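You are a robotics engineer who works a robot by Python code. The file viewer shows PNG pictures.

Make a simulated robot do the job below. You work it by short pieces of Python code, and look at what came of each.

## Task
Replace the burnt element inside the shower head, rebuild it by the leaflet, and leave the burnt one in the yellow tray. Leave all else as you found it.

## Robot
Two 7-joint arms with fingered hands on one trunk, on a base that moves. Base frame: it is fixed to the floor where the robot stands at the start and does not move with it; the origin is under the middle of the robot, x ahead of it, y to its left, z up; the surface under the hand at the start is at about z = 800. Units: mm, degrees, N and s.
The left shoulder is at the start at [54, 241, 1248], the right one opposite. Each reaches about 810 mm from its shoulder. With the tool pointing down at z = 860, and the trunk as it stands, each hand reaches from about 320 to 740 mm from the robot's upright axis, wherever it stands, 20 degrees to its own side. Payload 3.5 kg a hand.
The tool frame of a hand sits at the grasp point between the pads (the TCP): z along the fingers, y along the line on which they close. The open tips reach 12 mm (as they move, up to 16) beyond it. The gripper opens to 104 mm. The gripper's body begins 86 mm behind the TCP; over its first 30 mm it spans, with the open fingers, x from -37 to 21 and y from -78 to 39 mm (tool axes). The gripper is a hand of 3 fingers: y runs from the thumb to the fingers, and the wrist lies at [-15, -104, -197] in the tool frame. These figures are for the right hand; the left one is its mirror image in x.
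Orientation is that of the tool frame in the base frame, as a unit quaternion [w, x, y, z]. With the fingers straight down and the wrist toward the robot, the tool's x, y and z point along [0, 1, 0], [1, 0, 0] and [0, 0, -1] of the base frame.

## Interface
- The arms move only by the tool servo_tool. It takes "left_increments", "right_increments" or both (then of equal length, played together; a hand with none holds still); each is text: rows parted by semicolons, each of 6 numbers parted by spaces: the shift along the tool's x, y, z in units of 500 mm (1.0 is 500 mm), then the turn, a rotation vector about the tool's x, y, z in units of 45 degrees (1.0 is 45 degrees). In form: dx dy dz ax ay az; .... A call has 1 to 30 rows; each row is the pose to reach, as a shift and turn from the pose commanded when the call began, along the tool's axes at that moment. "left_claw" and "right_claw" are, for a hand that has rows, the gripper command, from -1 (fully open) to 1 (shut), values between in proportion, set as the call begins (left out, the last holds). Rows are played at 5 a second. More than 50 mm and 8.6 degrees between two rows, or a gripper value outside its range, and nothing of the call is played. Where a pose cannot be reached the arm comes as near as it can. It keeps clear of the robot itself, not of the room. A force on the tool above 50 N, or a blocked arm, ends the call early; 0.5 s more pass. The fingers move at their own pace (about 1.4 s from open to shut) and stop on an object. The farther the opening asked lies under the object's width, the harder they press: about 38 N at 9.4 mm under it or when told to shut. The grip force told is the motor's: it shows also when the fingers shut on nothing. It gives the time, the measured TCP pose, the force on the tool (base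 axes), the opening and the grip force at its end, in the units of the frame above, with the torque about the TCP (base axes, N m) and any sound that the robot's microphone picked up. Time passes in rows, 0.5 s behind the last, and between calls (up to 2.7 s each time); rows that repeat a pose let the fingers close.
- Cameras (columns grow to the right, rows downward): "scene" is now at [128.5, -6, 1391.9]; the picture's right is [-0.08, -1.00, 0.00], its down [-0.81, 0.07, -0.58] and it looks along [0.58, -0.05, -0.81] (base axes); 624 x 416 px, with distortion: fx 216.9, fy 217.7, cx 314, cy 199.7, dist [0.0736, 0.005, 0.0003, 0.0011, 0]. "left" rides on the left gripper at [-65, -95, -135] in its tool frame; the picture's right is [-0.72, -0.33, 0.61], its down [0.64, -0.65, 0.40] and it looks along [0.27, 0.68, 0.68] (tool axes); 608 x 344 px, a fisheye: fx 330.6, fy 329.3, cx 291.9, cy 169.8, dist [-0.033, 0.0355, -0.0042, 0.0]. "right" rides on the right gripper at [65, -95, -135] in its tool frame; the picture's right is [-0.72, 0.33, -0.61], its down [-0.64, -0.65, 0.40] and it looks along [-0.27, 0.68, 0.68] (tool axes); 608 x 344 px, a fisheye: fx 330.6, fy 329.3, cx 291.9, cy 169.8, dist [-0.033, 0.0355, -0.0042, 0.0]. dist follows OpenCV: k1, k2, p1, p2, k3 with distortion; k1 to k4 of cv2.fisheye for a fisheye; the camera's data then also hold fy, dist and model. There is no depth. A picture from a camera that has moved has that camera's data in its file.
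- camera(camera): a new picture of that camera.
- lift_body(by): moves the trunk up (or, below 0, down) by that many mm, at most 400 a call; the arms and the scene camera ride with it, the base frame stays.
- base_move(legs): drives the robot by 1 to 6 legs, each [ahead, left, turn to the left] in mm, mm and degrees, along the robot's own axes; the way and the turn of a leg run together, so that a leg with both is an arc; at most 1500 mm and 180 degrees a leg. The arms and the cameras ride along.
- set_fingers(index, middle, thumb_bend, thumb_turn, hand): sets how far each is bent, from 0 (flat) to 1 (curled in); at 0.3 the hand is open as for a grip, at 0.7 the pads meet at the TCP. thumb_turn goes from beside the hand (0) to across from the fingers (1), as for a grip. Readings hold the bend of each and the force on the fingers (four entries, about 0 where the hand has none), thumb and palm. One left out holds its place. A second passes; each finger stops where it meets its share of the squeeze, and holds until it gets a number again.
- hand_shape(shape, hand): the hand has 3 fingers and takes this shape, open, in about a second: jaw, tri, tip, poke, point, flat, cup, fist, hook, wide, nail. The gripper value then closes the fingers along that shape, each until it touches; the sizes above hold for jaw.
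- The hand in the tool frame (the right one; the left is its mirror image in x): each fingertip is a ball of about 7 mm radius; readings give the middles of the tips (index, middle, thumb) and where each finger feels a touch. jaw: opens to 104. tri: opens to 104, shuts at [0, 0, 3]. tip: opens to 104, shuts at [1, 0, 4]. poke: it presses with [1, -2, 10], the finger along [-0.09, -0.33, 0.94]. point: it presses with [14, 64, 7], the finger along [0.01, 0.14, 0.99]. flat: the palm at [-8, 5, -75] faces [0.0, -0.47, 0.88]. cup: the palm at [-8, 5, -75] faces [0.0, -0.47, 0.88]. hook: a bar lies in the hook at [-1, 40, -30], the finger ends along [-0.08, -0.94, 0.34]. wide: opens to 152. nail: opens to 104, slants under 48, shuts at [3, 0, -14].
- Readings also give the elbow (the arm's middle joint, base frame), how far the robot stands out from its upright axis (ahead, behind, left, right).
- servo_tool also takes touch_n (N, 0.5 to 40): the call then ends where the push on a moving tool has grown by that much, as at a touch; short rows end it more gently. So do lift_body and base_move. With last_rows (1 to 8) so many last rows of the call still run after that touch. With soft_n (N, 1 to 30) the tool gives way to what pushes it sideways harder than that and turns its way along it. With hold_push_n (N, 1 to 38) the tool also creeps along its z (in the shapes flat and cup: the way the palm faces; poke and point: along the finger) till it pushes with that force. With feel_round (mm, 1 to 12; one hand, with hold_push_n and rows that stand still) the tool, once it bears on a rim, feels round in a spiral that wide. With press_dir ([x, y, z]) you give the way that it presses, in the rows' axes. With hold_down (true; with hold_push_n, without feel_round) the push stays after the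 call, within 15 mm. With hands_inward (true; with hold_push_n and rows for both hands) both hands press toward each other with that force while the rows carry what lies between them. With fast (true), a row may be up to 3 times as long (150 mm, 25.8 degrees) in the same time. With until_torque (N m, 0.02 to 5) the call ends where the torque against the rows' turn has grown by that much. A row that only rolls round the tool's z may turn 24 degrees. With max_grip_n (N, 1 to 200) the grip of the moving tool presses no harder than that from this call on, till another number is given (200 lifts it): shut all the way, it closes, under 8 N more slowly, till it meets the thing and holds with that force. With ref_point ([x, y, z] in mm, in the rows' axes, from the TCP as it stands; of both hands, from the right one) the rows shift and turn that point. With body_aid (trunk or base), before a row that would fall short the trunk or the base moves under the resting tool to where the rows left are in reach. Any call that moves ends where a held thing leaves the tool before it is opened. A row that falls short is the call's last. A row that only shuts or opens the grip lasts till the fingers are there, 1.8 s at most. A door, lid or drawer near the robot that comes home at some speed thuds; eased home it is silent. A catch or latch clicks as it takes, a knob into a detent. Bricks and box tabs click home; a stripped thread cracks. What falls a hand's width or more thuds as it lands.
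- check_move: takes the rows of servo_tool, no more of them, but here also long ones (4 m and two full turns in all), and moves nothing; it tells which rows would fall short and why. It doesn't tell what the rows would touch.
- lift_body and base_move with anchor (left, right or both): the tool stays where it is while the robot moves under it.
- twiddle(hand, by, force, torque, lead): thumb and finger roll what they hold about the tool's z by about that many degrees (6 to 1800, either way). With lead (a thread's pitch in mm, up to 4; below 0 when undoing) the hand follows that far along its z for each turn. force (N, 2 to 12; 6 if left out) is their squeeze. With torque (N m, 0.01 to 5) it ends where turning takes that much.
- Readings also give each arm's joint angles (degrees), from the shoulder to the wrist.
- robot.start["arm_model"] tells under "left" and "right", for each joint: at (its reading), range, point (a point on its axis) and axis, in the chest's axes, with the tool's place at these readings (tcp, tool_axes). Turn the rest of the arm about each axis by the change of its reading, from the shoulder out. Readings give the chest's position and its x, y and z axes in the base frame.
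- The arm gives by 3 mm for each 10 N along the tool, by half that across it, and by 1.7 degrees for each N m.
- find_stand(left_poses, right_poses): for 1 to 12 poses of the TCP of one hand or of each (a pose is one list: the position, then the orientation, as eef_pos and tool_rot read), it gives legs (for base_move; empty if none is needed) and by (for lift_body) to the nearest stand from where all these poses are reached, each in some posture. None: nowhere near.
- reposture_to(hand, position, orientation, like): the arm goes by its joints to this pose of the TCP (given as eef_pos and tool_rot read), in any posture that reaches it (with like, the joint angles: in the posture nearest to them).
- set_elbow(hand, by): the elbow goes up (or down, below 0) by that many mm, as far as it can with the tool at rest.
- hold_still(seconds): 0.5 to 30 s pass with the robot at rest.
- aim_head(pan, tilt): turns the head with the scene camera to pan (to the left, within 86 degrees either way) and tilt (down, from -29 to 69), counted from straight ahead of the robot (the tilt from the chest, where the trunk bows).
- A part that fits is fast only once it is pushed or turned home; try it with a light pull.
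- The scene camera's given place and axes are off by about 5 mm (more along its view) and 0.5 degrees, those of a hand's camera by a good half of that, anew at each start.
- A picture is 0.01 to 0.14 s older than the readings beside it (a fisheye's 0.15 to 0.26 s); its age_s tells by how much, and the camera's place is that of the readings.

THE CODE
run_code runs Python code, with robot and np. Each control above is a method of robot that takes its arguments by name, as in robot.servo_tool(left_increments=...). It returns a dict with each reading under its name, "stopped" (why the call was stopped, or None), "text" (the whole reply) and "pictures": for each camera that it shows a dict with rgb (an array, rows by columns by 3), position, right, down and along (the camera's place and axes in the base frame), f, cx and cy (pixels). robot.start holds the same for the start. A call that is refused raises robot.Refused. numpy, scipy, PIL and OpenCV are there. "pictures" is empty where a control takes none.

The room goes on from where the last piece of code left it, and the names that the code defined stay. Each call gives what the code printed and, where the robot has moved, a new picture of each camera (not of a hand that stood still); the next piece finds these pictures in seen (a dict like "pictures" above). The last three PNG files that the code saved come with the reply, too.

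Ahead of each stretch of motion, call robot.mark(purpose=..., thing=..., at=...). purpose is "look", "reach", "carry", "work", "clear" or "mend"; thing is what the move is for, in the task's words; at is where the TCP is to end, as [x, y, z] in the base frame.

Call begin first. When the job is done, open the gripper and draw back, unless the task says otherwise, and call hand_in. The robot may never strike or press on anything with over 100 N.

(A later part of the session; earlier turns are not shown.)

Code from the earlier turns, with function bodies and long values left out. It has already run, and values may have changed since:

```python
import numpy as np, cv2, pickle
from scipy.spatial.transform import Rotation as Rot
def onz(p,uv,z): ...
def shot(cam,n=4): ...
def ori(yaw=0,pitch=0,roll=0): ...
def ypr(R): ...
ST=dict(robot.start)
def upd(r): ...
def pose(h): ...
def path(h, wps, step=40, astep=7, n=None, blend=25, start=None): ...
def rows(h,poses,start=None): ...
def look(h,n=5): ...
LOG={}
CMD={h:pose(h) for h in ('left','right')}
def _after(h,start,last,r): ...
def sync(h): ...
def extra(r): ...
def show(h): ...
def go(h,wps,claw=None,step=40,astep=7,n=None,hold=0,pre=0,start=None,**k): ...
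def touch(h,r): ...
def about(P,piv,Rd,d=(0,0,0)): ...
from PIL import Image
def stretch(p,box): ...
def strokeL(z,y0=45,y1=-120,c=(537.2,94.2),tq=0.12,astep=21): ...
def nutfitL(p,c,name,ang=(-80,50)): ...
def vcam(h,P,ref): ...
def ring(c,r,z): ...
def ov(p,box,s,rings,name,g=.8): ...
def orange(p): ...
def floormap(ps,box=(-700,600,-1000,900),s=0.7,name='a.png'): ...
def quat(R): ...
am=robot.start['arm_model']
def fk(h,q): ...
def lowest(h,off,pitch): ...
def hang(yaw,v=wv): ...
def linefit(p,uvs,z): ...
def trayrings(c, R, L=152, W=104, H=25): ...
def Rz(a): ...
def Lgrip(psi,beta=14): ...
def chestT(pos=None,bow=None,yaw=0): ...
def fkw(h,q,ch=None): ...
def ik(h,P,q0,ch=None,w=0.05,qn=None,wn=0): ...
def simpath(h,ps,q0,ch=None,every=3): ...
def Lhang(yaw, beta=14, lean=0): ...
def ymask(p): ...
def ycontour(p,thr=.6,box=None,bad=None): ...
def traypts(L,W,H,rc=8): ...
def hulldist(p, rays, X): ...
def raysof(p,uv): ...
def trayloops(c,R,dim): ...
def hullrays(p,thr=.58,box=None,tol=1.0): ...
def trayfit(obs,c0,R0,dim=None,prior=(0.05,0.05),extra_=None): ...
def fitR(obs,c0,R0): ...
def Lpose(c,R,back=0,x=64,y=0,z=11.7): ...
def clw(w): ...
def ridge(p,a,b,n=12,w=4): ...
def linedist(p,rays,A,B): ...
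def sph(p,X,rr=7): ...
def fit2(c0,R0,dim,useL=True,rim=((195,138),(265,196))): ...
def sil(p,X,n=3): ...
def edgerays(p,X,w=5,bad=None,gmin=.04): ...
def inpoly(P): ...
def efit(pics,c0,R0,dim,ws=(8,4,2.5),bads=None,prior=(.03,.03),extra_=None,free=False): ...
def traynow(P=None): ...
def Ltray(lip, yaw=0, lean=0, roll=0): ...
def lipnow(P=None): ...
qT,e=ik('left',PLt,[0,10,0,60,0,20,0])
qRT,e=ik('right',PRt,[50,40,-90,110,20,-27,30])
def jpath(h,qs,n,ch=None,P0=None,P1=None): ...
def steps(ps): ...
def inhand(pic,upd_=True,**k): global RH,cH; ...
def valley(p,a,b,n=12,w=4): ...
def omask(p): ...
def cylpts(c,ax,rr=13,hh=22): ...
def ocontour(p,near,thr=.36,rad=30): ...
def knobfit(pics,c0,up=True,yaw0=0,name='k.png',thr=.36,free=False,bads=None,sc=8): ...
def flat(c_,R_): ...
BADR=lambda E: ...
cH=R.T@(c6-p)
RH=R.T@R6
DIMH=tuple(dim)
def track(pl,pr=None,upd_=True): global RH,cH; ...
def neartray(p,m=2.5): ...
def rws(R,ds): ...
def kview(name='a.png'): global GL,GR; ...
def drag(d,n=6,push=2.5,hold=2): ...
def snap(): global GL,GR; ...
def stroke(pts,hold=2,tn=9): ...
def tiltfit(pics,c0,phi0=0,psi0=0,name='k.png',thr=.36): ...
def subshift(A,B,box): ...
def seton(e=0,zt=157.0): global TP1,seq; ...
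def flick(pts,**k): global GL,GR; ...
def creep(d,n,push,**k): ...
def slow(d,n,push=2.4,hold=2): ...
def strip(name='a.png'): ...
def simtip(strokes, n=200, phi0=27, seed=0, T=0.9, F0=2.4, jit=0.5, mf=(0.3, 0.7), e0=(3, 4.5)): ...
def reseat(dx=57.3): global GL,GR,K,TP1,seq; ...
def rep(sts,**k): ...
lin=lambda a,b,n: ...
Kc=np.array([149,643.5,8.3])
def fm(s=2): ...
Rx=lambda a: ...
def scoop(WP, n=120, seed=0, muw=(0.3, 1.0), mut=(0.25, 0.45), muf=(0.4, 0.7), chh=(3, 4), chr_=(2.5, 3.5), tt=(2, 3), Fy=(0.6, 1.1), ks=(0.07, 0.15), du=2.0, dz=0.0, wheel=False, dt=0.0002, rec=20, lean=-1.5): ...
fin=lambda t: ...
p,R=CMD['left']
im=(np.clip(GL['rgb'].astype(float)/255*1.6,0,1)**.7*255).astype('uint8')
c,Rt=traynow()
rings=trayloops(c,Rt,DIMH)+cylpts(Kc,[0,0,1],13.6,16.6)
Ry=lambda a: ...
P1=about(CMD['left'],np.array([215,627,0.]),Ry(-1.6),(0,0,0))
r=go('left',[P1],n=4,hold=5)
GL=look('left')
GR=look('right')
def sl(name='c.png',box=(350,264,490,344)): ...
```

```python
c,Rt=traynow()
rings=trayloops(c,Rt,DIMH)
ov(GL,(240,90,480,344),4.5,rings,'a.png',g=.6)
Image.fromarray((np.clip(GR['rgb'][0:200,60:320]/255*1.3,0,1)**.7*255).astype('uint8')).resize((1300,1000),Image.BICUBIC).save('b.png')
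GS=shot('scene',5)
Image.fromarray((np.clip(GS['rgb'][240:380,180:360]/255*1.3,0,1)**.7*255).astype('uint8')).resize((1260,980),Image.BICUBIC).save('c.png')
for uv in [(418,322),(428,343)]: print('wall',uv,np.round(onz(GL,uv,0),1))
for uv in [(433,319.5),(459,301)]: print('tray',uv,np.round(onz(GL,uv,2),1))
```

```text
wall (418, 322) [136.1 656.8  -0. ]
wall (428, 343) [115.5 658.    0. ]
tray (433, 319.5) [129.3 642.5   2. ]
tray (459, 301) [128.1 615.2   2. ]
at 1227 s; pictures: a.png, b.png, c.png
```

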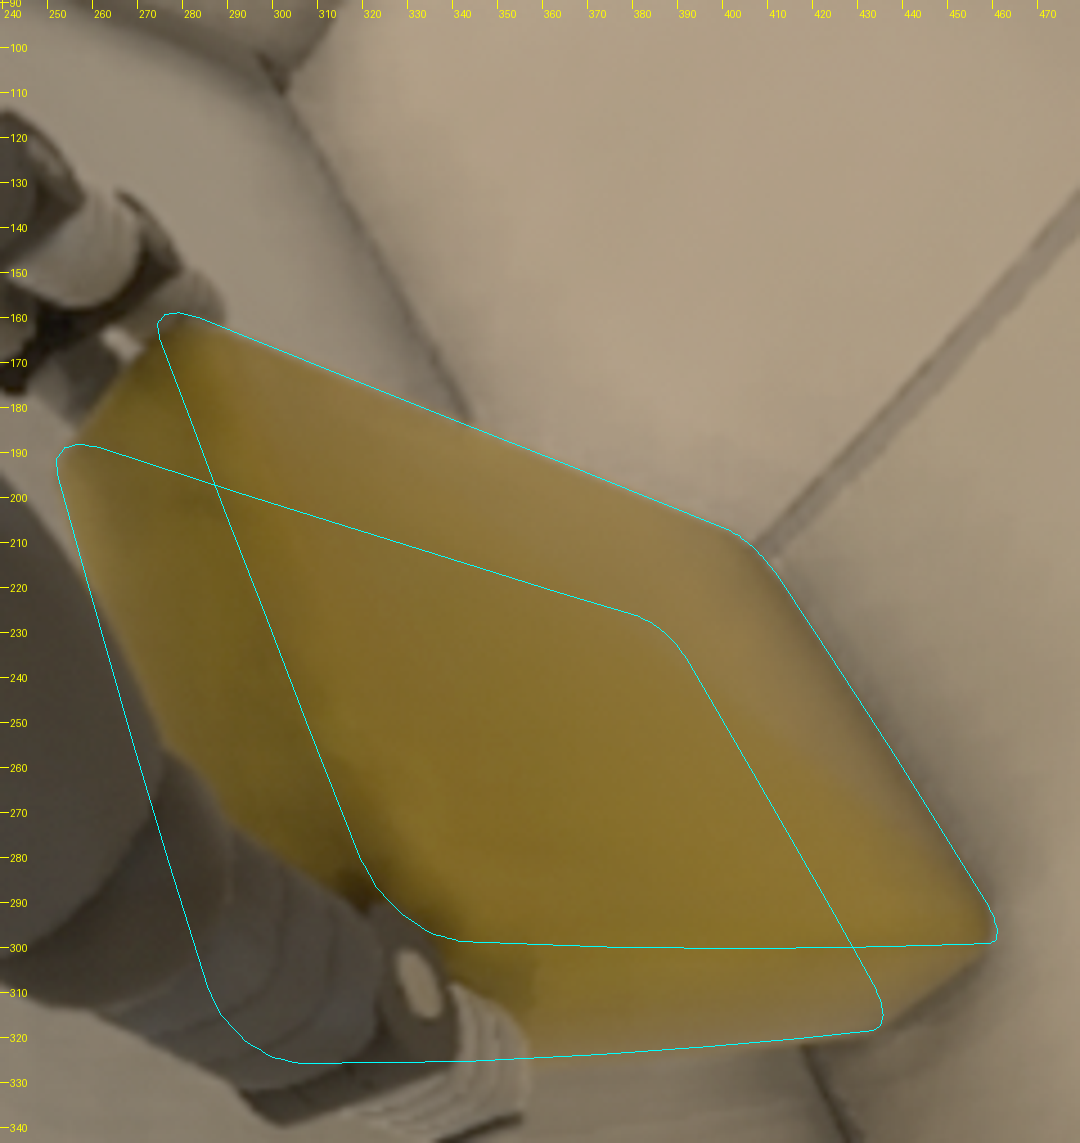

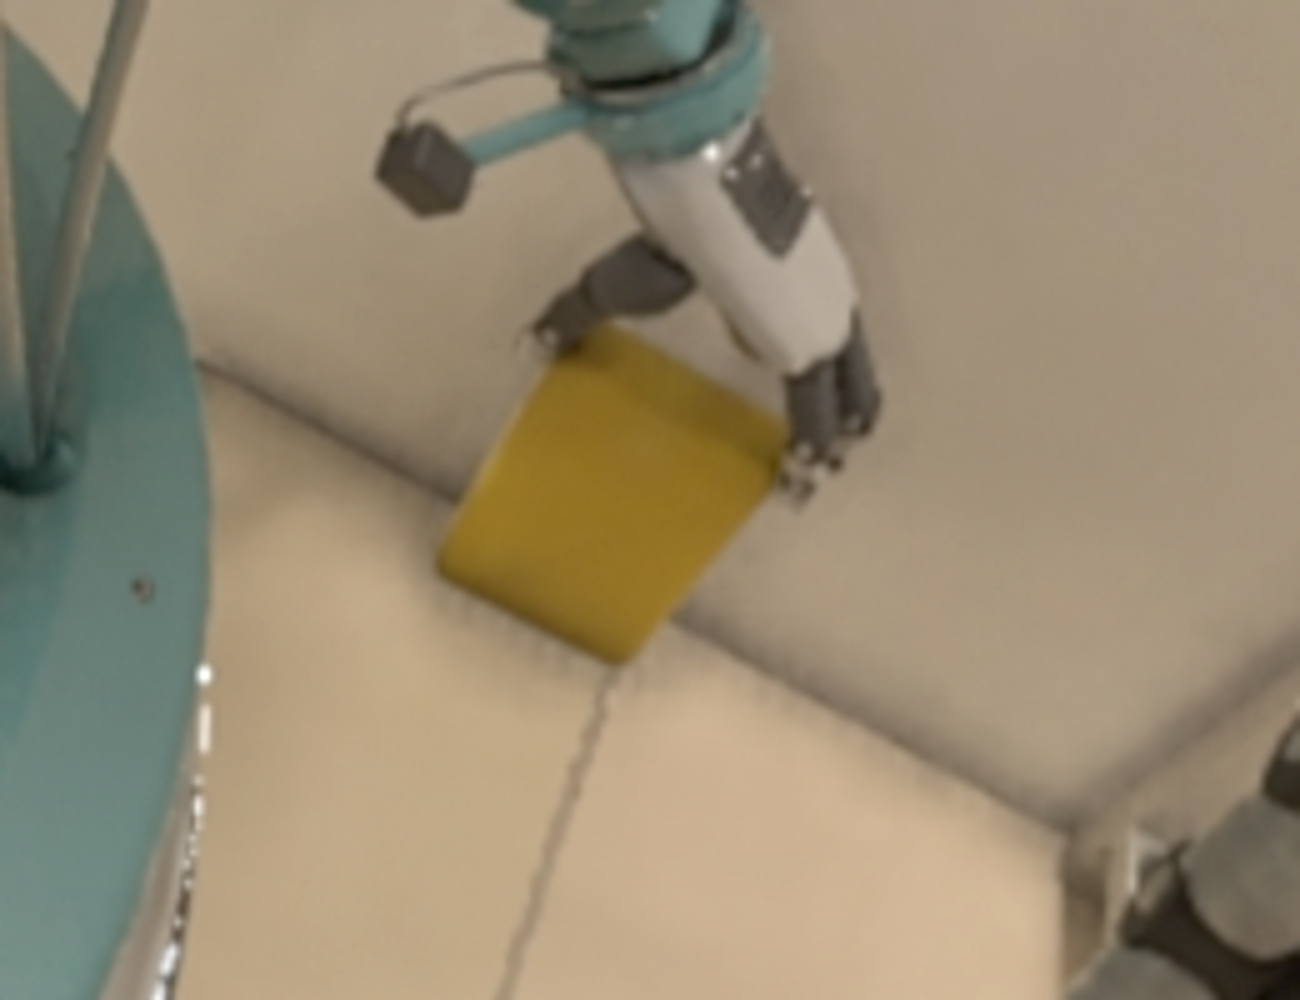

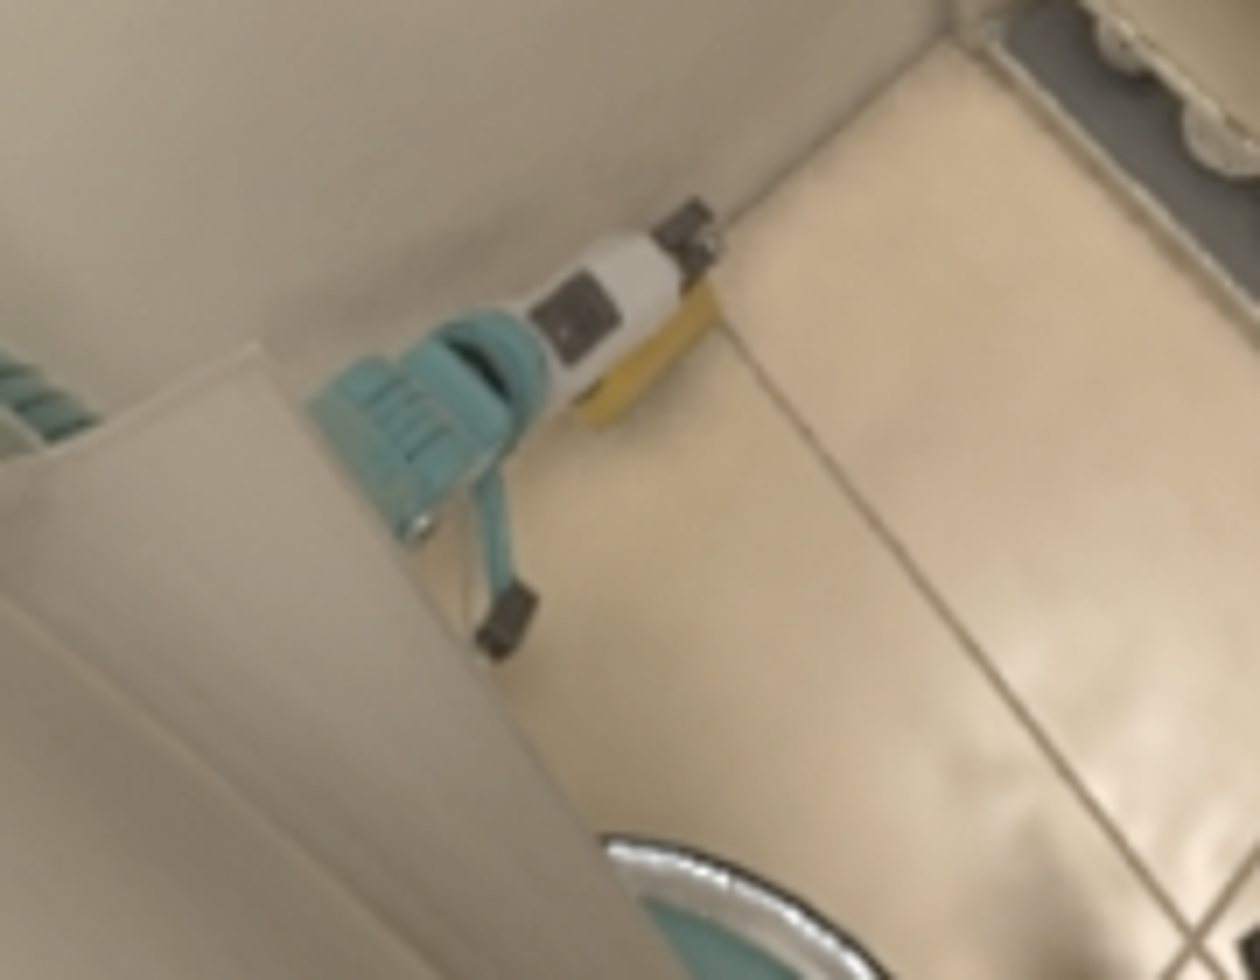

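```python
p,R=CMD['left']; print(p,ypr(R))
P1=(p+[1.5,8,1.2],Rx(1.0)@R)
print(lipnow(P1))
robot.mark(purpose='mend',thing='orange knob: scoop it into the tray at the wall',at=list(np.round(P1[0],1)))
r=go('left',[P1],n=6,hold=4)
print(r.get('left_mean force'))
GL=look('left');GR=look('right'); track(GL,GR); print(np.round(cH,1),ST['stands out'],ST['left_finger forces'])
sl()
```

```text
[174.39 613.6  139.13] [-1.58  3.62 15.22]
(array([178.29, 647.66,  -0.09]), array([-1.1 ,  3.32,  0.62]))
left p [175.8 620.  139.9] ypr [-1.44  3.24 15.98] F [1.0, -0.3, 5.3] T [-0.09, 0.16, 0.0] w 100.9 g 21.5 | t 1229.0
[0.68, 0.02, 5.02]
 efit [-1.  -3.9  0.5 -2.7 -0.9  0.6  0.   0.   0. ] med 0.27 [90, 58]
  lip [177.  638.1  -1.4] [-0.3  0.4  0.1] moved [-0.1 -7.4 -0.8] [ 0.6 -2.6 -0.9]
[-26.7  -2.3  61. ] [388.0, 240.0, 364.0, 513.0] [8.9, 9.6, 0.0, 0.0, 19.0, 0.1]
at 1229 s; pictures: scene, left, c.png
```

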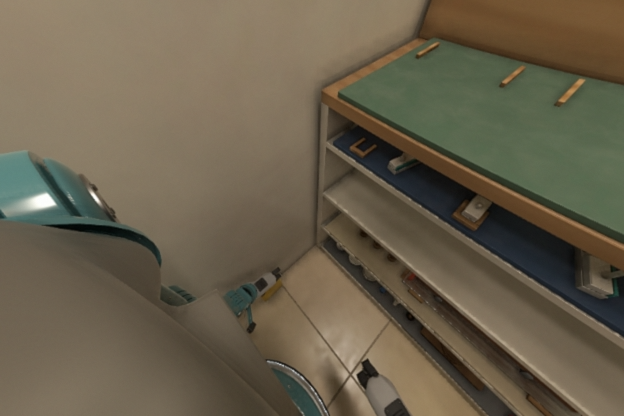

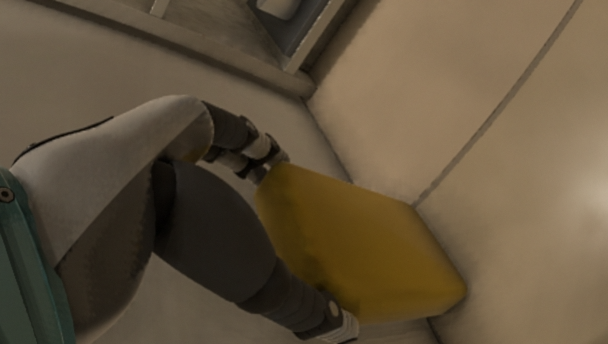

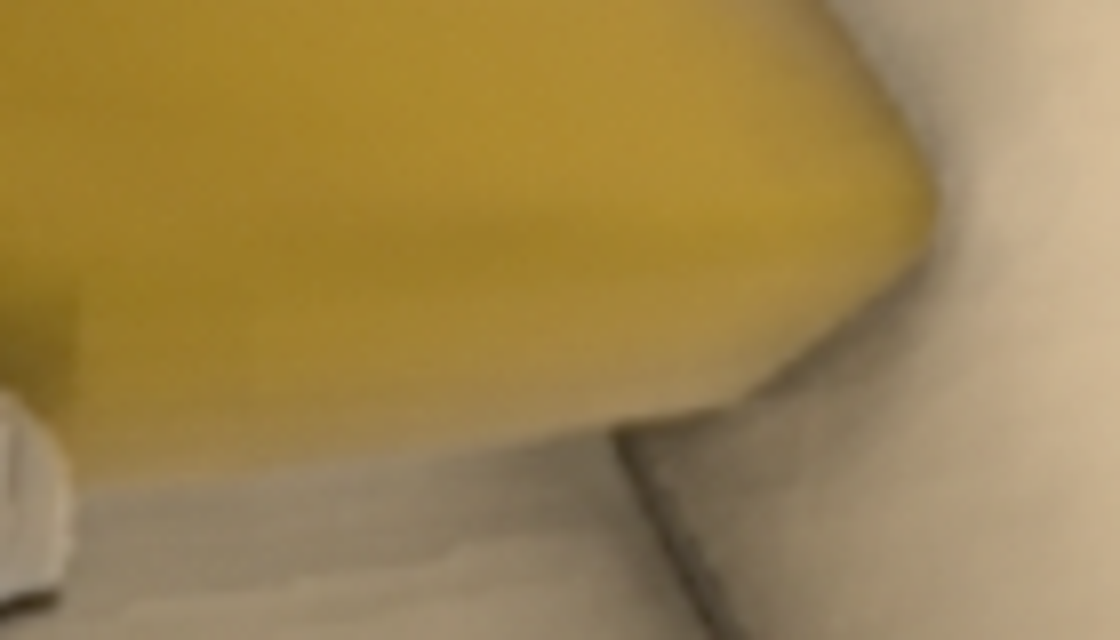

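```python
p,R=CMD['left']; print(p,ypr(R))
P1=(p+[0,0,2.5],R)
r=go('left',[P1],n=4,hold=5)
print(r.get('left_mean force'))
GL=look('left');GR=look('right'); track(GL,GR); print(np.round(cH,1),ST['stands out'],ST['left_finger forces'])
sl()
```

```text
[174.63 620.85 139.97] [-1.61  3.56 16.07]
left p [172.6 620.  143.6] ypr [-2.    3.65 16.35] F [-0.2, -0.2, -0.1] T [-0.04, 0.0, -0.01] w 94.8 g 22.0 | t 1230.9
[0.05, -0.04, -0.02]
 efit [ 0.8  9.2 -1.7  6.2 -0.7 -1.   0.   0.   0. ] med 0.22 [58, 53]
  lip [177.3 656.    4.1] [-1.9  7.  -0.9] moved [ 2.3 17.1  1.7] [-1.   6.2 -0.6]
[-18.4  -1.9  65.3] [386.0, 240.0, 364.0, 513.0] [8.9, 9.4, 0.1, 0.0, 18.5, 0.0]
at 1231 s; pictures: scene, left, c.png
```

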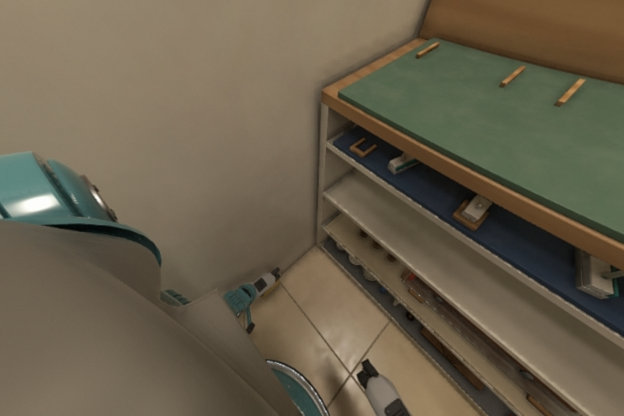

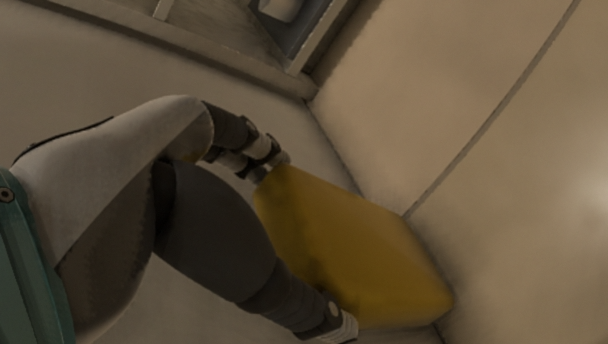

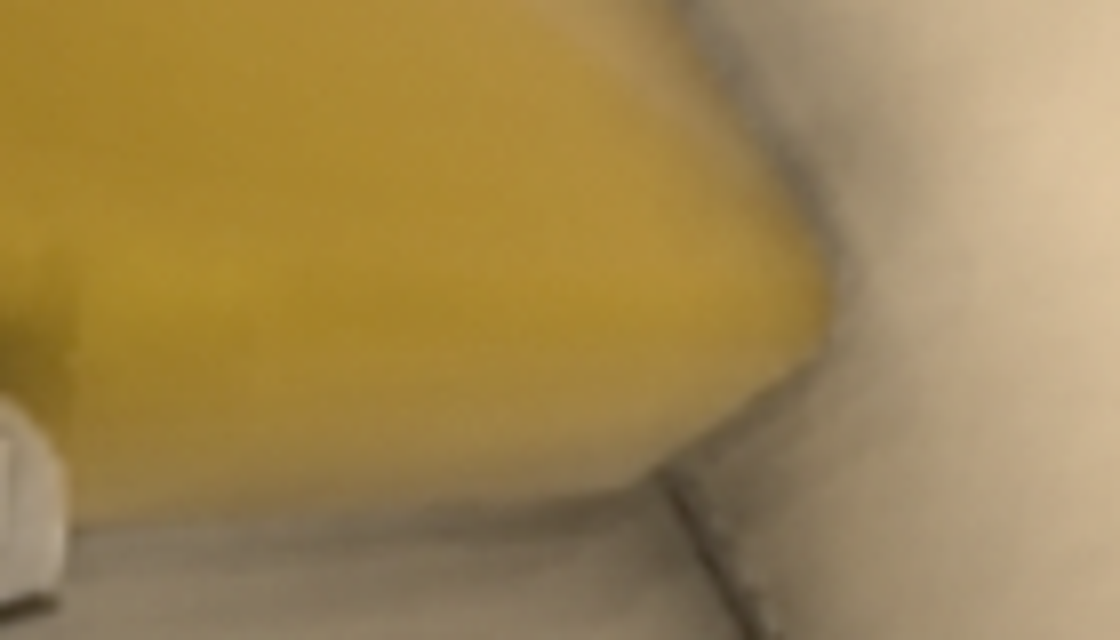

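```python
W=[Ltray((177,653,20),-2,10),Ltray((177,648,60),-2,17),Ltray((180,640,140),-2,28)]
for P in W:
    print(np.round(P[0]),np.round(ypr(P[1]),1),'cam',np.round(P[0]+P[1]@[-65,-95,-135]-[-137,275,0]))
print(robot.check_move(left_increments=rows('left',W,CMD['left']))['text'][:300])
robot.mark(purpose='mend',thing='orange knob: lift it in the tray',at=list(np.round(W[-1][0],1)))
r=go('left',W,step=10,astep=2,hold=3)
GL=look('left');GR=look('right'); track(GL,GR); touch('left',r); print(np.round(cH,1),ST['left_joint angles'])
Image.fromarray(GR['rgb'].astype('uint8')).resize((1216,688)).save('b.png')
```

```text
[174. 610. 157.] [-2.2  2.8 19.4] cam [207. 232. 258.]
[174. 588. 191.] [-2.5  2.8 26.4] cam [206. 199. 279.]
[176. 556. 257.] [-3.   2.6 37.4] cam [208. 153. 321.]
every row is in reach
left fingertips at the last pose, as now bent (base frame): [[232.0, 549.0, 255.0], [232.0, 565.0, 263.0], [120.0, 563.0, 254.0]]
left p [175.5 556.8 257.5] ypr [-3.02  2.83 37.48] F [0.1, 0.3, -0.9] T [-0.02, 0.0, 0.01] w 93.9 g 22.0 | t 1236.4
 efit [-1.7 -6.9 -0.8 -2.7 -0.   0.9  0.   0.   0. ] med 0.25 [123, 39]
  lip [177.7 631.3 136.9] [-1.  25.4 -0.4] moved [-2.5 -9.4 -3.4] [ 0.9 -2.7 -0.1]
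    ['left_touch: [[-8.0, 52.8, -8.7], [10.0, 52.5, 5.1], [0.1, -46.8, -11.9]]']
[-24.3  -3.3  61.6] [-3.3, 11.9, -28.8, 79.0, 100.5, 52.2, -109.0]
at 1236 s; pictures: scene, left, b.png
```

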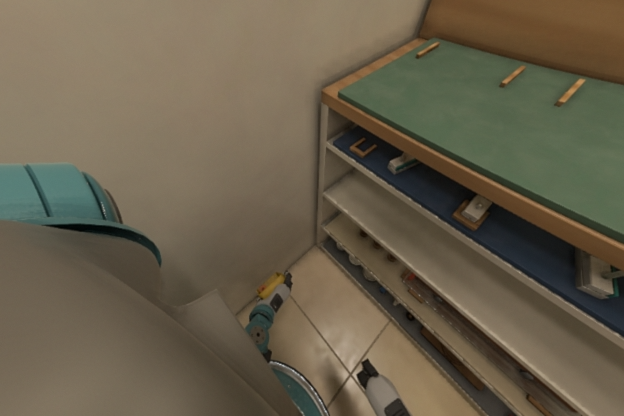

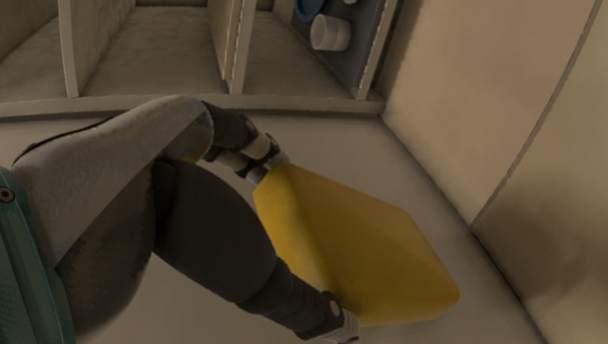

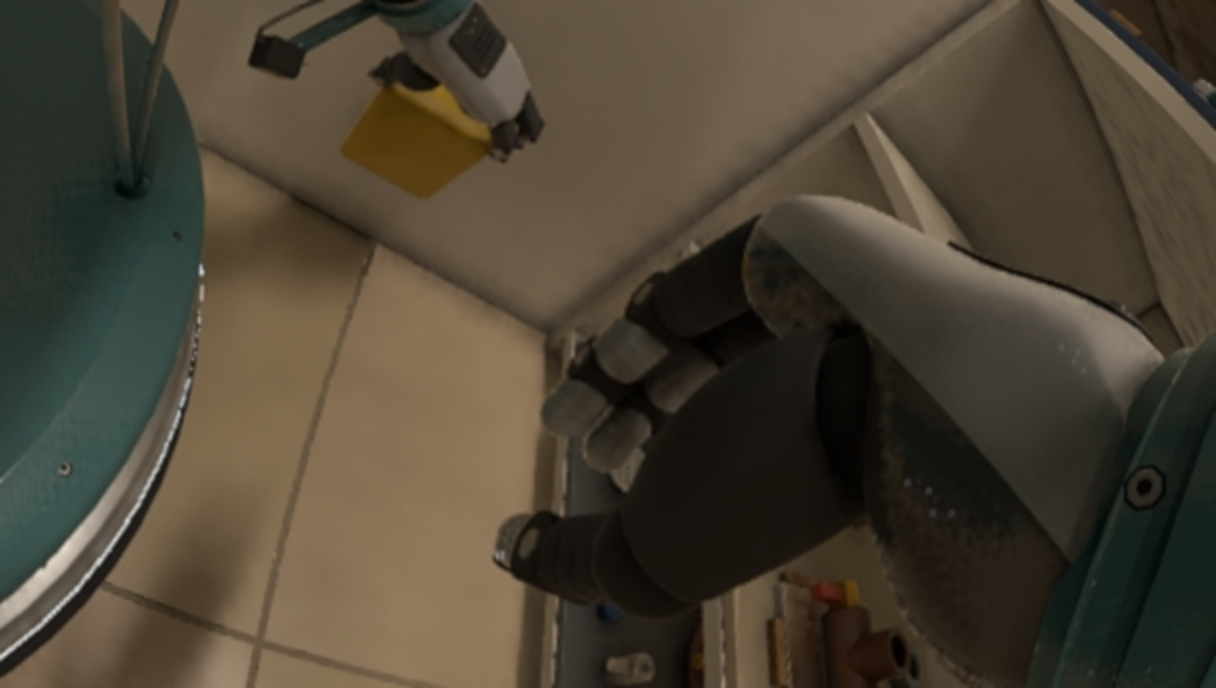

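```python
GS=shot('scene',6)
Image.fromarray((np.clip(GS['rgb'][255:325,235:315]/255*1.3,0,1)**.8*255).astype('uint8')).resize((1120,980),Image.BICUBIC).save('c.png')
print(qT,qRT); print(LOG['hand_over']); print([k for k in LOG])
```

```text
[-10.4   -1.91  12.93  65.11 -10.26  -5.25  -6.56] [  54.03   44.09 -100.13  110.64   24.36  -26.23   22.37]
{'L': (array([ 569.,  107., 1045.]), array([[-0.12, -0.71,  0.69],
       [ 0.2 , -0.7 , -0.68],
       [ 0.97,  0.05,  0.23]])), 'R': (array([ 581.1,   22.4, 1050.5]), array([[-0.71,  0.7 ,  0.13],
       [ 0.71,  0.69,  0.13],
       [ 0.  ,  0.19, -0.98]]))}
['knob_grip', 'knob_tips', 'knob_put', 'nutR_start', 'nutR_off', 'nutR_put', 'nutL_start', 'nutL_off', 'nutL_put', 'cover_grip', 'cover_tips', 'cover_12', 'cover_put', 'cover_open', 'plate_grip', 'plate_tips', 'plate_put', 'plate_open', 'plate_up', 'burnt_grip', 'nutL_grip2', 'knob_grip2', 'burnt_grip2', 'burnt_mat', 'tray_grip', 'hand_over']
at 1236 s; pictures: c.png
```

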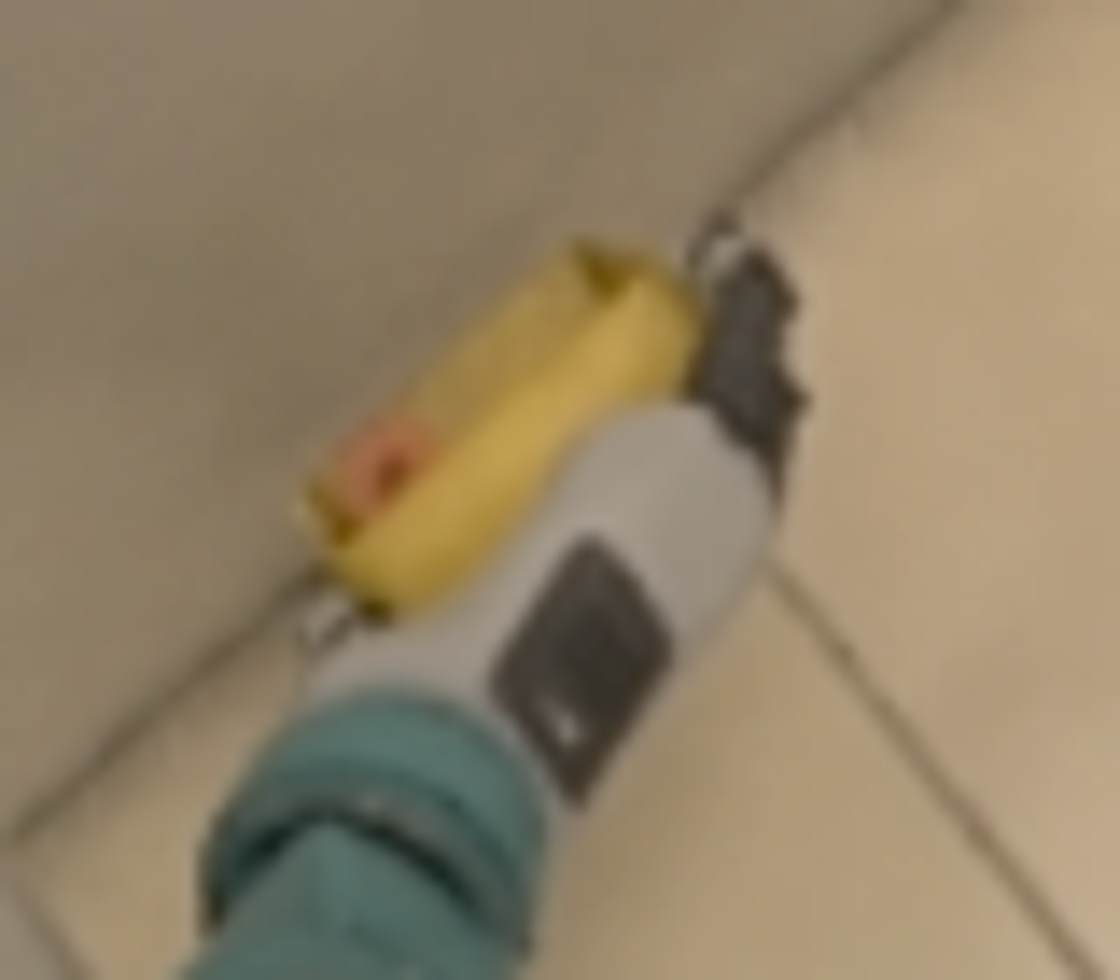

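```python
LOG['scooped']=ST['clock']
p,R=pose('left')
robot.mark(purpose='mend',thing='orange knob: carry it in the tray back to the bench',at=[round(p[0]-168),round(p[1]-270),round(p[2]+245)])
r=upd(robot.base_move(legs=[[-170,-268,-0.4]])); print(r['stopped'],r['robot x, y, heading']); 
if not r['stopped']:
    r=upd(robot.lift_body(by=245)); print(r['stopped'])
sync('left'); sync('right'); show('left'); show('right'); touch('left',r)
print(r['chest position'],r['chest axes'],r['left_joint angles'],r['right_joint angles'],r['left_elbow'],r['right_elbow'],lipnow())
```

```text
None [-307.1, 16.3, -0.4]
None
left p [  9.  293.4 502.3] ypr [-3.91  2.7  37.47] F [0.3, -0.1, 0.7] T [0.0, 0.02, 0.02] w 95.2 g 22.3 | t 1242.2
right p [ 16.9 -55.1 655.9] ypr [69.47  5.33  0.15] F [-0.4, 0.0, 0.7] T [0.0, -0.02, -0.02] w 24.5 g 0.0 | t 1242.2
    ['left_touch: [[-6.2, 53.5, -6.6], [10.8, 52.3, 5.5], [0.9, -47.5, -11.8]]']
[-247.5, 14.6, 1152.4] [[0.9845, -0.0098, -0.1751], [0.01, 1.0, 0.0], [0.1751, -0.0017, 0.9846]] [-11.0, -2.3, -9.1, 72.2, 96.3, 36.1, -123.6] [31.3, 42.6, -71.8, 110.2, 38.9, -35.2, -7.3] [-307.1, 238.0, 855.6] [-135.5, -411.9, 926.1] (array([ 12.09, 367.84, 381.71]), array([-1.92, 25.42, -0.22]))
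at 1242 s; pictures: scene, right, left
```

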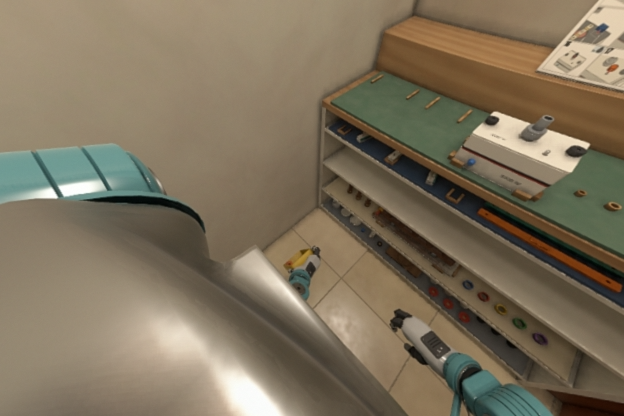

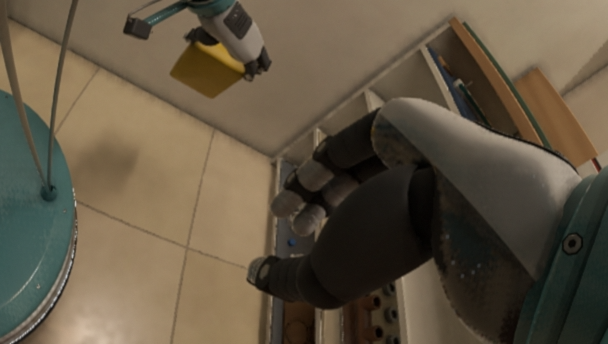

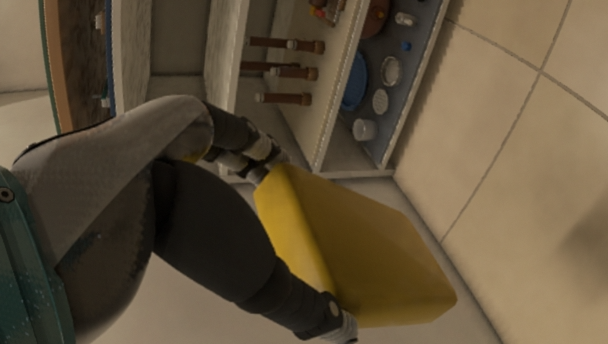

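```python
bx,by,bh=ST['robot x, y, heading']; RB=Rz(bh); B0=np.array([bx,by,0])
rel=lambda P:(B0+RB@(P[0]-[0,3,0]),RB@P[1])
def trayori(psi,dip,roll=0):
    # far end heads to psi, dips by dip; tray x points to the hand
    return Rz(psi)@Ry(dip)@Rot.from_euler('x',roll,degrees=True).as_matrix()@Rz(180)
def Lt(p,psi,dip,roll=0): return (B0+RB@np.array(p,float),RB@trayori(psi,dip,roll)@RH.T)
def tinfo(P):
    c,Rt=traynow(P); f=-Rt[:,0]; return np.round([np.degrees(np.arctan2(f[1],f[0])),-np.degrees(np.arcsin(f[2])),np.degrees(np.arcsin(Rt[2,1])),Rt[2,2]*100])
print(tinfo(pose('left')),tinfo(LOG['hand_over']['L']))
print(am['left']['range'])
W=[Lt((380,290,560),60,52),Lt((460,270,680),25,38),Lt((520,210,850),-10,22),Lt((560,140,990),-35,10),Lt((569,104,1045),-45,5)]
ps=path('left',W,step=30,astep=4,start=pose('left')); print(len(ps),steps(ps))
q=simpath('left',ps,ST['left_joint angles'],every=3)
print([tinfo(P) for P in ps[::4]])
PRh=rel(LOG['hand_over']['R']); PRh=(PRh[0]+[0,0,60],PRh[1])
qR,e=ik('right',PRh,ST['right_joint angles']); print(np.round(qR),e)
psr=path('right',[(B0+[400,-170,820],ori(60,8,0)),(B0+[500,-140,1050],ori(50,10,0)),PRh],step=30,astep=4,start=pose('right')); print(len(psr))
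q=simpath('right',psr,ST['right_joint angles'],every=3)
```

```text
[88. 65.  0. 43.] [-42.  -1.   4. 100.]
[[-66.0, 170.0], [-23.0, 147.0], [-147.0, 147.0], [2.0, 144.0], [-164.0, 164.0], [-115.0, 115.0], [-172.0, 172.0]]
38 (np.float64(23.383685563201464), np.float64(3.9394229182001874))
0 [ 14. 294. 506.] q [ -11.   -2.   -9.   73.   96.   35. -125.] e 0.0 elb [-307.  243.  857.] wr [-110.  196.  665.]
3 [ 38. 298. 528.] q [ -12.    2.  -12.   77.   96.   31. -131.] e 0.0 elb [-312.  263.  859.] wr [-106.  212.  676.]
6 [ 63. 301. 550.] q [ -12.    7.  -13.   81.   96.   26. -138.] e 0.0 elb [-312.  287.  860.] wr [-98. 233. 689.]
9 [ 88. 300. 581.] q [ -13.   13.  -15.   87.   99.   20. -145.] e 0.0 elb [-313.  315.  865.] wr [-90. 254. 708.]
12 [113. 293. 618.] q [ -12.   20.  -17.   93.  104.   15. -152.] e 0.0 elb [-308.  351.  874.] wr [-78. 277. 733.]
15 [139. 287. 656.] q [ -10.   29.  -20.   98.  109.   10. -155.] e 0.0 elb [-291.  393.  887.] wr [-59. 302. 760.]
18 [161. 276. 699.] q [  -7.   36.  -21.  102.  110.    3. -156.] e 0.0 elb [-273.  425.  903.] wr [-37. 325. 790.]
21 [180. 257. 752.] q [  -6.   39.  -17.  106.  110.   -8. -157.] e 0.0 elb [-262.  439.  911.] wr [-13. 342. 826.]
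24 [198. 239. 804.] q [  -1.   42.  -15.  108.  113.  -19. -160.] e 0.0 elb [-240.  450.  918.] wr [ 18. 358. 864.]
27 [216. 219. 857.] q [   7.   43.  -14.  107.  117.  -31. -161.] e 0.0 elb [-208.  457.  924.] wr [ 57. 369. 903.]
30 [233. 189. 917.] q [  18.   43.  -16.  104.  121.  -42. -162.] e 0.0 elb [-165.  453.  928.] wr [101. 367. 945.]
33 [250. 159. 977.] q [  31.   39.  -18.   98.  124.  -54. -162.] e 0.0 elb [-112.  438.  936.] wr [152. 360. 988.]
36 [ 261.  123. 1034.] q [  44.   34.  -22.   90.  127.  -64. -163.] e 0.0 elb [-58. 411. 950.] wr [ 201.  338. 1029.]
37 [ 262.  116. 1045.] q [  46.   32.  -22.   88.  128.  -66. -163.] e 0.0 elb [-48. 405. 954.] wr [ 210.  333. 1037.]
[array([85., 64.,  0., 44.]), array([70., 57.,  1., 54.]), array([57., 51.,  0., 63.]), array([41., 45.,  1., 70.]), array([28., 39.,  0., 77.]), array([13., 33.,  1., 84.]), array([-1., 26.,  1., 90.]), array([-15.,  20.,   0.,  94.]), array([-30.,  13.,   0.,  97.]), array([-43.,   6.,   0.,  99.])]
[ 93.  14. -52.  87.  63. -80.  18.] 0.08245898054928774
23
0 [ 23. -63. 669.] q [ 32.  44. -71. 112.  40. -36.  -7.] e 0.0 elb [-136. -419.  935.] wr [  -7. -183.  855.]
3 [  55. -104.  738.] q [ 37.  54. -66. 122.  49. -39.  -4.] e 0.0 elb [-132. -457.  979.] wr [  14. -225.  921.]
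6 [  87. -147.  808.] q [ 44.  64. -61. 126.  62. -40.  -5.] e 0.0 elb [-134. -487. 1028.] wr [  36. -268.  989.]
9 [ 121. -146.  886.] q [ 54.  63. -55. 128.  70. -50.   0.] e 0.0 elb [-111. -485. 1047.] wr [  62. -265. 1065.]
12 [ 156. -135.  966.] q [ 67.  57. -51. 125.  76. -62.   7.] e 0.0 elb [ -71. -469. 1064.] wr [  88. -253. 1143.]
15 [ 191. -125. 1045.] q [ 80.  50. -49. 117.  80. -72.  11.] e 0.0 elb [ -27. -444. 1092.] wr [ 115. -240. 1222.]
18 [ 229.  -55. 1077.] q [ 88.  34. -54. 106.  73. -75.  18.] e 0.0 elb [  29. -379. 1111.] wr [ 147. -167. 1252.]
21 [ 267.   18. 1105.] q [ 95.  19. -58.  90.  68. -76.  20.] e 0.0 elb [  62. -305. 1140.] wr [ 179.  -92. 1279.]
22 [ 274.   31. 1110.] q [ 97.  16. -58.  87.  67. -75.  20.] e 0.0 elb [  66. -290. 1146.] wr [ 185.  -78. 1284.]
at 1242 s; pictures: none, as the robot has not moved
```

```python
print(robot.check_move(left_increments=rows('left',ps[::2]+[ps[-1]],pose('left')))['text'][:600])
q0=np.array(ST['left_joint angles']); PLh=Lt((569,104,1045),-45,5)
qH,e=ik('left',PLh,[46,32,-22,88,-52,66,17]); print(np.round(qH),e)
for mid in ([(q0+qH)/2],[[0,35,-25,90,20,30,-50]],[[-5,40,-20,85,40,25,-75],[15,45,-22,92,-15,42,-20]]):
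    pl,Q=jpath('left',[q0]+list(mid)+[qH],30); print(steps(pl))
    for P,q in list(zip(pl,Q[1:]))[::3]: print(np.round(P[0]),tinfo(P),np.round(q))
    print(robot.check_move(left_increments=rows('left',pl,pose('left')))['text'][:300])
```

```text
every row is in reach
left fingertips at the last pose, as now bent (base frame): [[220.0, 76.0, 1039.0], [221.0, 76.0, 1056.0], [304.0, 150.0, 1049.0]]
[ 46.  32. -22.  88. -52.  66.  17.] 0.00035194439325925223
(np.float64(44.42649718403151), np.float64(8.091359753186683))
[ 24. 298. 512.] [83. 63.  3. 45.] [ -10.   -2.   -9.   72.   94.   37. -121.]
[ 87. 317. 558.] [65. 57. 14. 50.] [  -6.    1.  -10.   74.   84.   39. -112.]
[164. 330. 636.] [48. 44. 29. 53.] [ -1.   4. -11.  75.  70.  41. -99.]
[235. 326. 742.] [35. 26. 47. 52.] [  6.   8. -13.  77.  53.  45. -83.]
[281. 298. 862.] [21.  6. 58. 51.] [ 13.  12. -14.  79.  35.  48. -66.]
[293. 247. 967.] [  5. -11.  53.  57.] [ 20.  16. -16.  81.  16.  52. -47.]
[ 282.  190. 1035.] [-15. -21.  38.  71.] [ 27.  21. -18.  83.  -3.  56. -29.]
[ 266.  144. 1061.] [-33. -19.  23.  86.] [ 34.  25. -19.  85. -21.  60. -13.]
[ 258.  119. 1060.] [-43.  -9.  11.  97.] [ 40.  28. -20.  87. -36.  63.   1.]
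[ 259.  114. 1050.] [-46.   0.   3. 100.] [ 44.  31. -21.  88. -47.  65.  12.]
every row is in reach
left fingertips at the last pose, as now bent (base frame): [[220.0, 76.0, 1039.0], [221.0, 76.0, 1056.0], [304.0, 150.0, 1049.0]]
(np.float64(31.611712959775193), np.float64(6.190517915832112))
[ 20. 301. 511.] [81. 63.  2. 45.] [ -11.   -1.  -10.   73.   94.   36. -121.]
[ 67. 324. 552.] [60. 56. 11. 52.] [ -11.    7.  -13.   77.   83.   34. -111.]
[120. 330. 612.] [40. 46. 20. 61.] [ -9.  17. -17.  81.  69.  32. -97.]
[162. 312. 677.] [23. 36. 26. 69.] [ -7.  27. -22.  86.  52.  30. -80.]
[186. 279. 729.] [ 8. 28. 28. 75.] [ -3.  33. -24.  89.  33.  30. -62.]
[205. 243. 766.] [-2. 24. 29. 78.] [  2.  35. -25.  90.  14.  30. -44.]
[235. 205. 831.] [-13.  15.  29.  83.] [ 10.  35. -25.  90.  -5.  35. -26.]
[254. 165. 913.] [-25.   6.  24.  91.] [ 21.  34. -24.  90. -22.  44. -11.]
[259. 135. 981.] [-37.   2.  14.  97.] [ 33.  34. -24.  89. -36.  54.   3.]
[ 261.  120. 1027.] [-43.   3.   4. 100.] [ 42.  33. -23.  89. -47.  62.  12.]
every row is in reach
left fingertips at the last pose, as now bent (base frame): [[220.0, 76.0, 1039.0], [221.0, 76.0, 1056.0], [304.0, 150.0, 1049.0]]
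(np.float64(38.22346971916725), np.float64(6.925522616909464))
[ 21. 309. 511.] [81. 62.  2. 46.] [ -11.    0.  -10.   73.   94.   35. -122.]
[ 71. 362. 555.] [61. 52.  8. 60.] [ -11.   12.  -13.   76.   82.   31. -112.]
[126. 398. 617.] [44. 40. 10. 75.] [ -9.  27. -16.  80.  66.  27. -99.]
[170. 396. 679.] [30. 31.  9. 84.] [ -6.  38. -19.  84.  47.  25. -82.]
[204. 352. 739.] [15. 24. 13. 88.] [ -2.  42. -21.  87.  26.  27. -62.]
[234. 290. 827.] [-2. 14. 18. 92.] [  6.  44. -22.  91.   4.  34. -39.]
[244. 239. 896.] [-18.   8.  15.  95.] [ 15.  45. -22.  92. -16.  42. -19.]
[251. 199. 945.] [-29.   6.  11.  98.] [ 25.  43. -22.  92. -30.  50.  -5.]
[257. 160. 989.] [-37.   5.   6.  99.] [ 35.  39. -22.  91. -42.  57.   6.]
[ 261.  130. 1027.] [-43.   5.   2. 100.] [ 43.  34. -22.  89. -49.  63.  14.]
every row is in reach
left fingertips at the last pose, as now bent (base frame): [[220.0, 76.0, 1039.0], [221.0, 76.0, 1056.0], [304.0, 150.0, 1049.0]]
at 1242 s; pictures: scene
```

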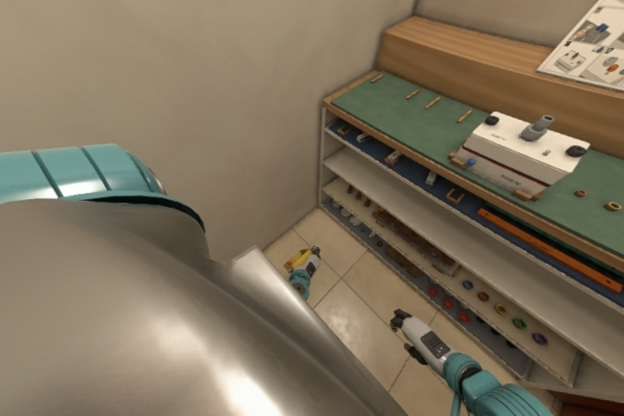

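```python
pl,Q=jpath('left',[q0,[-5,40,-20,85,40,25,-75],[15,45,-22,92,-15,42,-20],qH],30)
sl_,sr_=pose('left'),pose('right')
PRw=(B0+RB@[520,-110,1120],RB@ori(47,10,0))
pr=path('right',[(B0+[410,-170,830],ori(60,8,0)),(B0+[490,-150,1040],ori(52,10,0)),PRw],30,4,30,start=sr_)
print(robot.check_move(left_increments=rows('left',pl,sl_),right_increments=rows('right',pr,sr_))['text'][:300], min(np.linalg.norm(a[0]-b[0]) for a,b in zip(pl,pr)))
robot.mark(purpose='mend',thing='orange knob: carry it in the tray back to the bench',at=list(np.round(pl[-1][0],1)))
r=upd(robot.servo_tool(left_increments=rows('left',pl,sl_),right_increments=rows('right',pr,sr_))); _after('left',sl_,pl[-1],r); _after('right',sr_,pr[-1],r); show('left'); show('right'); extra(r); touch('left',r)
r=upd(robot.aim_head(pan=-8,tilt=44)); print(r['left_joint angles'],r['right_joint angles'],tinfo(pose('left')))
```

```text
every row is in reach
left fingertips at the last pose, as now bent (base frame): [[220.0, 76.0, 1039.0], [221.0, 76.0, 1056.0], [304.0, 150.0, 1049.0]]
right fingertips at the last pose, as now bent (base frame): [[222.0, -78.0, 1120.0], [235.0, -89.0, 1120.0], [199.0, -111.0, 1114.0]] 231.9958189990139
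left p [ 261.7  115.9 1045.1] ypr [-138.68   -0.38   97.13] F [-0.2, -0.7, 1.0] T [0.04, 0.04, -0.03] w 94.0 g 21.6 | t 1248.7
right p [ 212.8  -98.3 1120.2] ypr [46.73 10.12  0.31] F [0.3, -0.7, 1.1] T [-0.02, 0.02, 0.0] w 24.5 g 0.0 | t 1248.7
    ['left_touch: [[-7.8, 52.7, -8.7], [10.7, 52.5, 4.5], [0.2, -47.0, -12.0]]']
[73.9, 51.4, -73.2, 88.3, -5.3, 51.0, -14.7] [91.6, 40.1, -49.4, 107.6, 80.5, -80.3, 16.0] [-45.   5.  -0. 100.]
at 1250 s; pictures: scene, right, left
```

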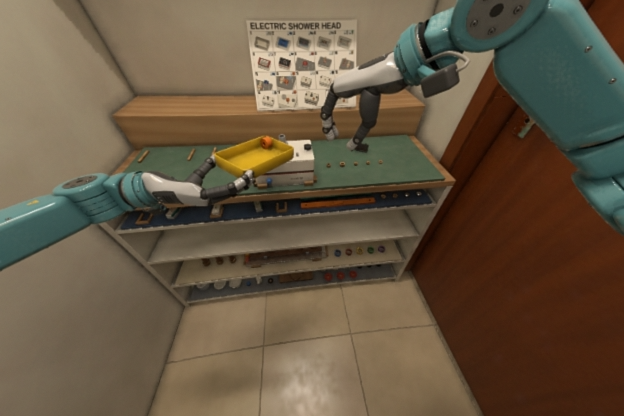

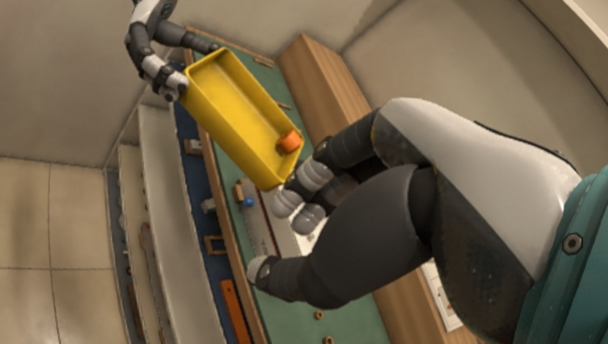

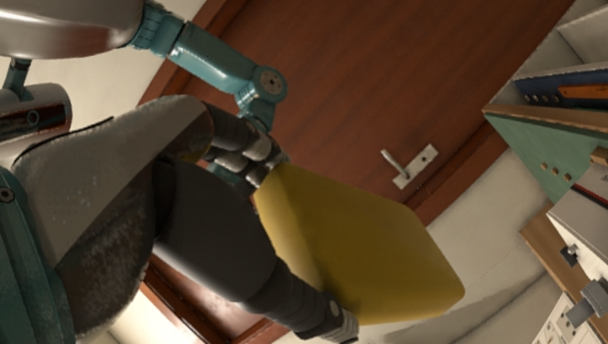

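```python
robot.mark(purpose='mend',thing='orange knob: carry it in the tray back to the bench',at=[569,104,1045])
d=RB.T@(np.array([0,3,0])-B0)
r=upd(robot.base_move(legs=[[float(d[0]),float(d[1]),-bh]])); print(r['stopped'],r['robot x, y, heading'])
r=upd(robot.hold_still(seconds=.5)); sync('left'); sync('right'); show('left'); show('right'); touch('left',r)
GL=look('left');GR=look('right'); GS=shot('scene',4); c,Rt=track(GL,GR); print(c,tinfo(pose('left')),cH)
ov(GR,(150,20,350,220),5,trayloops(c,Rt,DIMH),'a.png')
ov(GS,(180,100,340,200),7,trayloops(c,Rt,DIMH),'b.png')
```

```text
None [2.3, 5.5, 0.3]
left p [ 569.5  111.6 1045.5] ypr [-137.8    -0.47   97.07] F [-0.8, -0.2, -0.2] T [0.03, 0.02, -0.01] w 94.2 g 22.5 | t 1253.2
right p [ 523.8 -104.7 1120.4] ypr [47.62 10.16  0.13] F [-0.2, -0.1, 1.1] T [-0.01, 0.0, -0.02] w 24.5 g 0.0 | t 1253.2
    ['left_touch: [[-7.0, 53.3, -7.7], [10.9, 52.5, 5.8], [1.0, -47.3, -12.0]]']
 efit [-2.   1.8 -3.3  1.8  2.9 -0.2  0.   0.   0. ] med 0.37 [120, 104]
  lip [ 668.9   12.9 1041. ] [-130.4   81.7   -4.5] moved [-1.3  1.  -7.8] [ 5.4 -3.4 -5.7]
[ 613.13   68.2  1025.68] [-45.   8.   1.  99.] [-27.25  -3.    58.55]
at 1253 s; pictures: scene, right, left, a.png, b.png
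```

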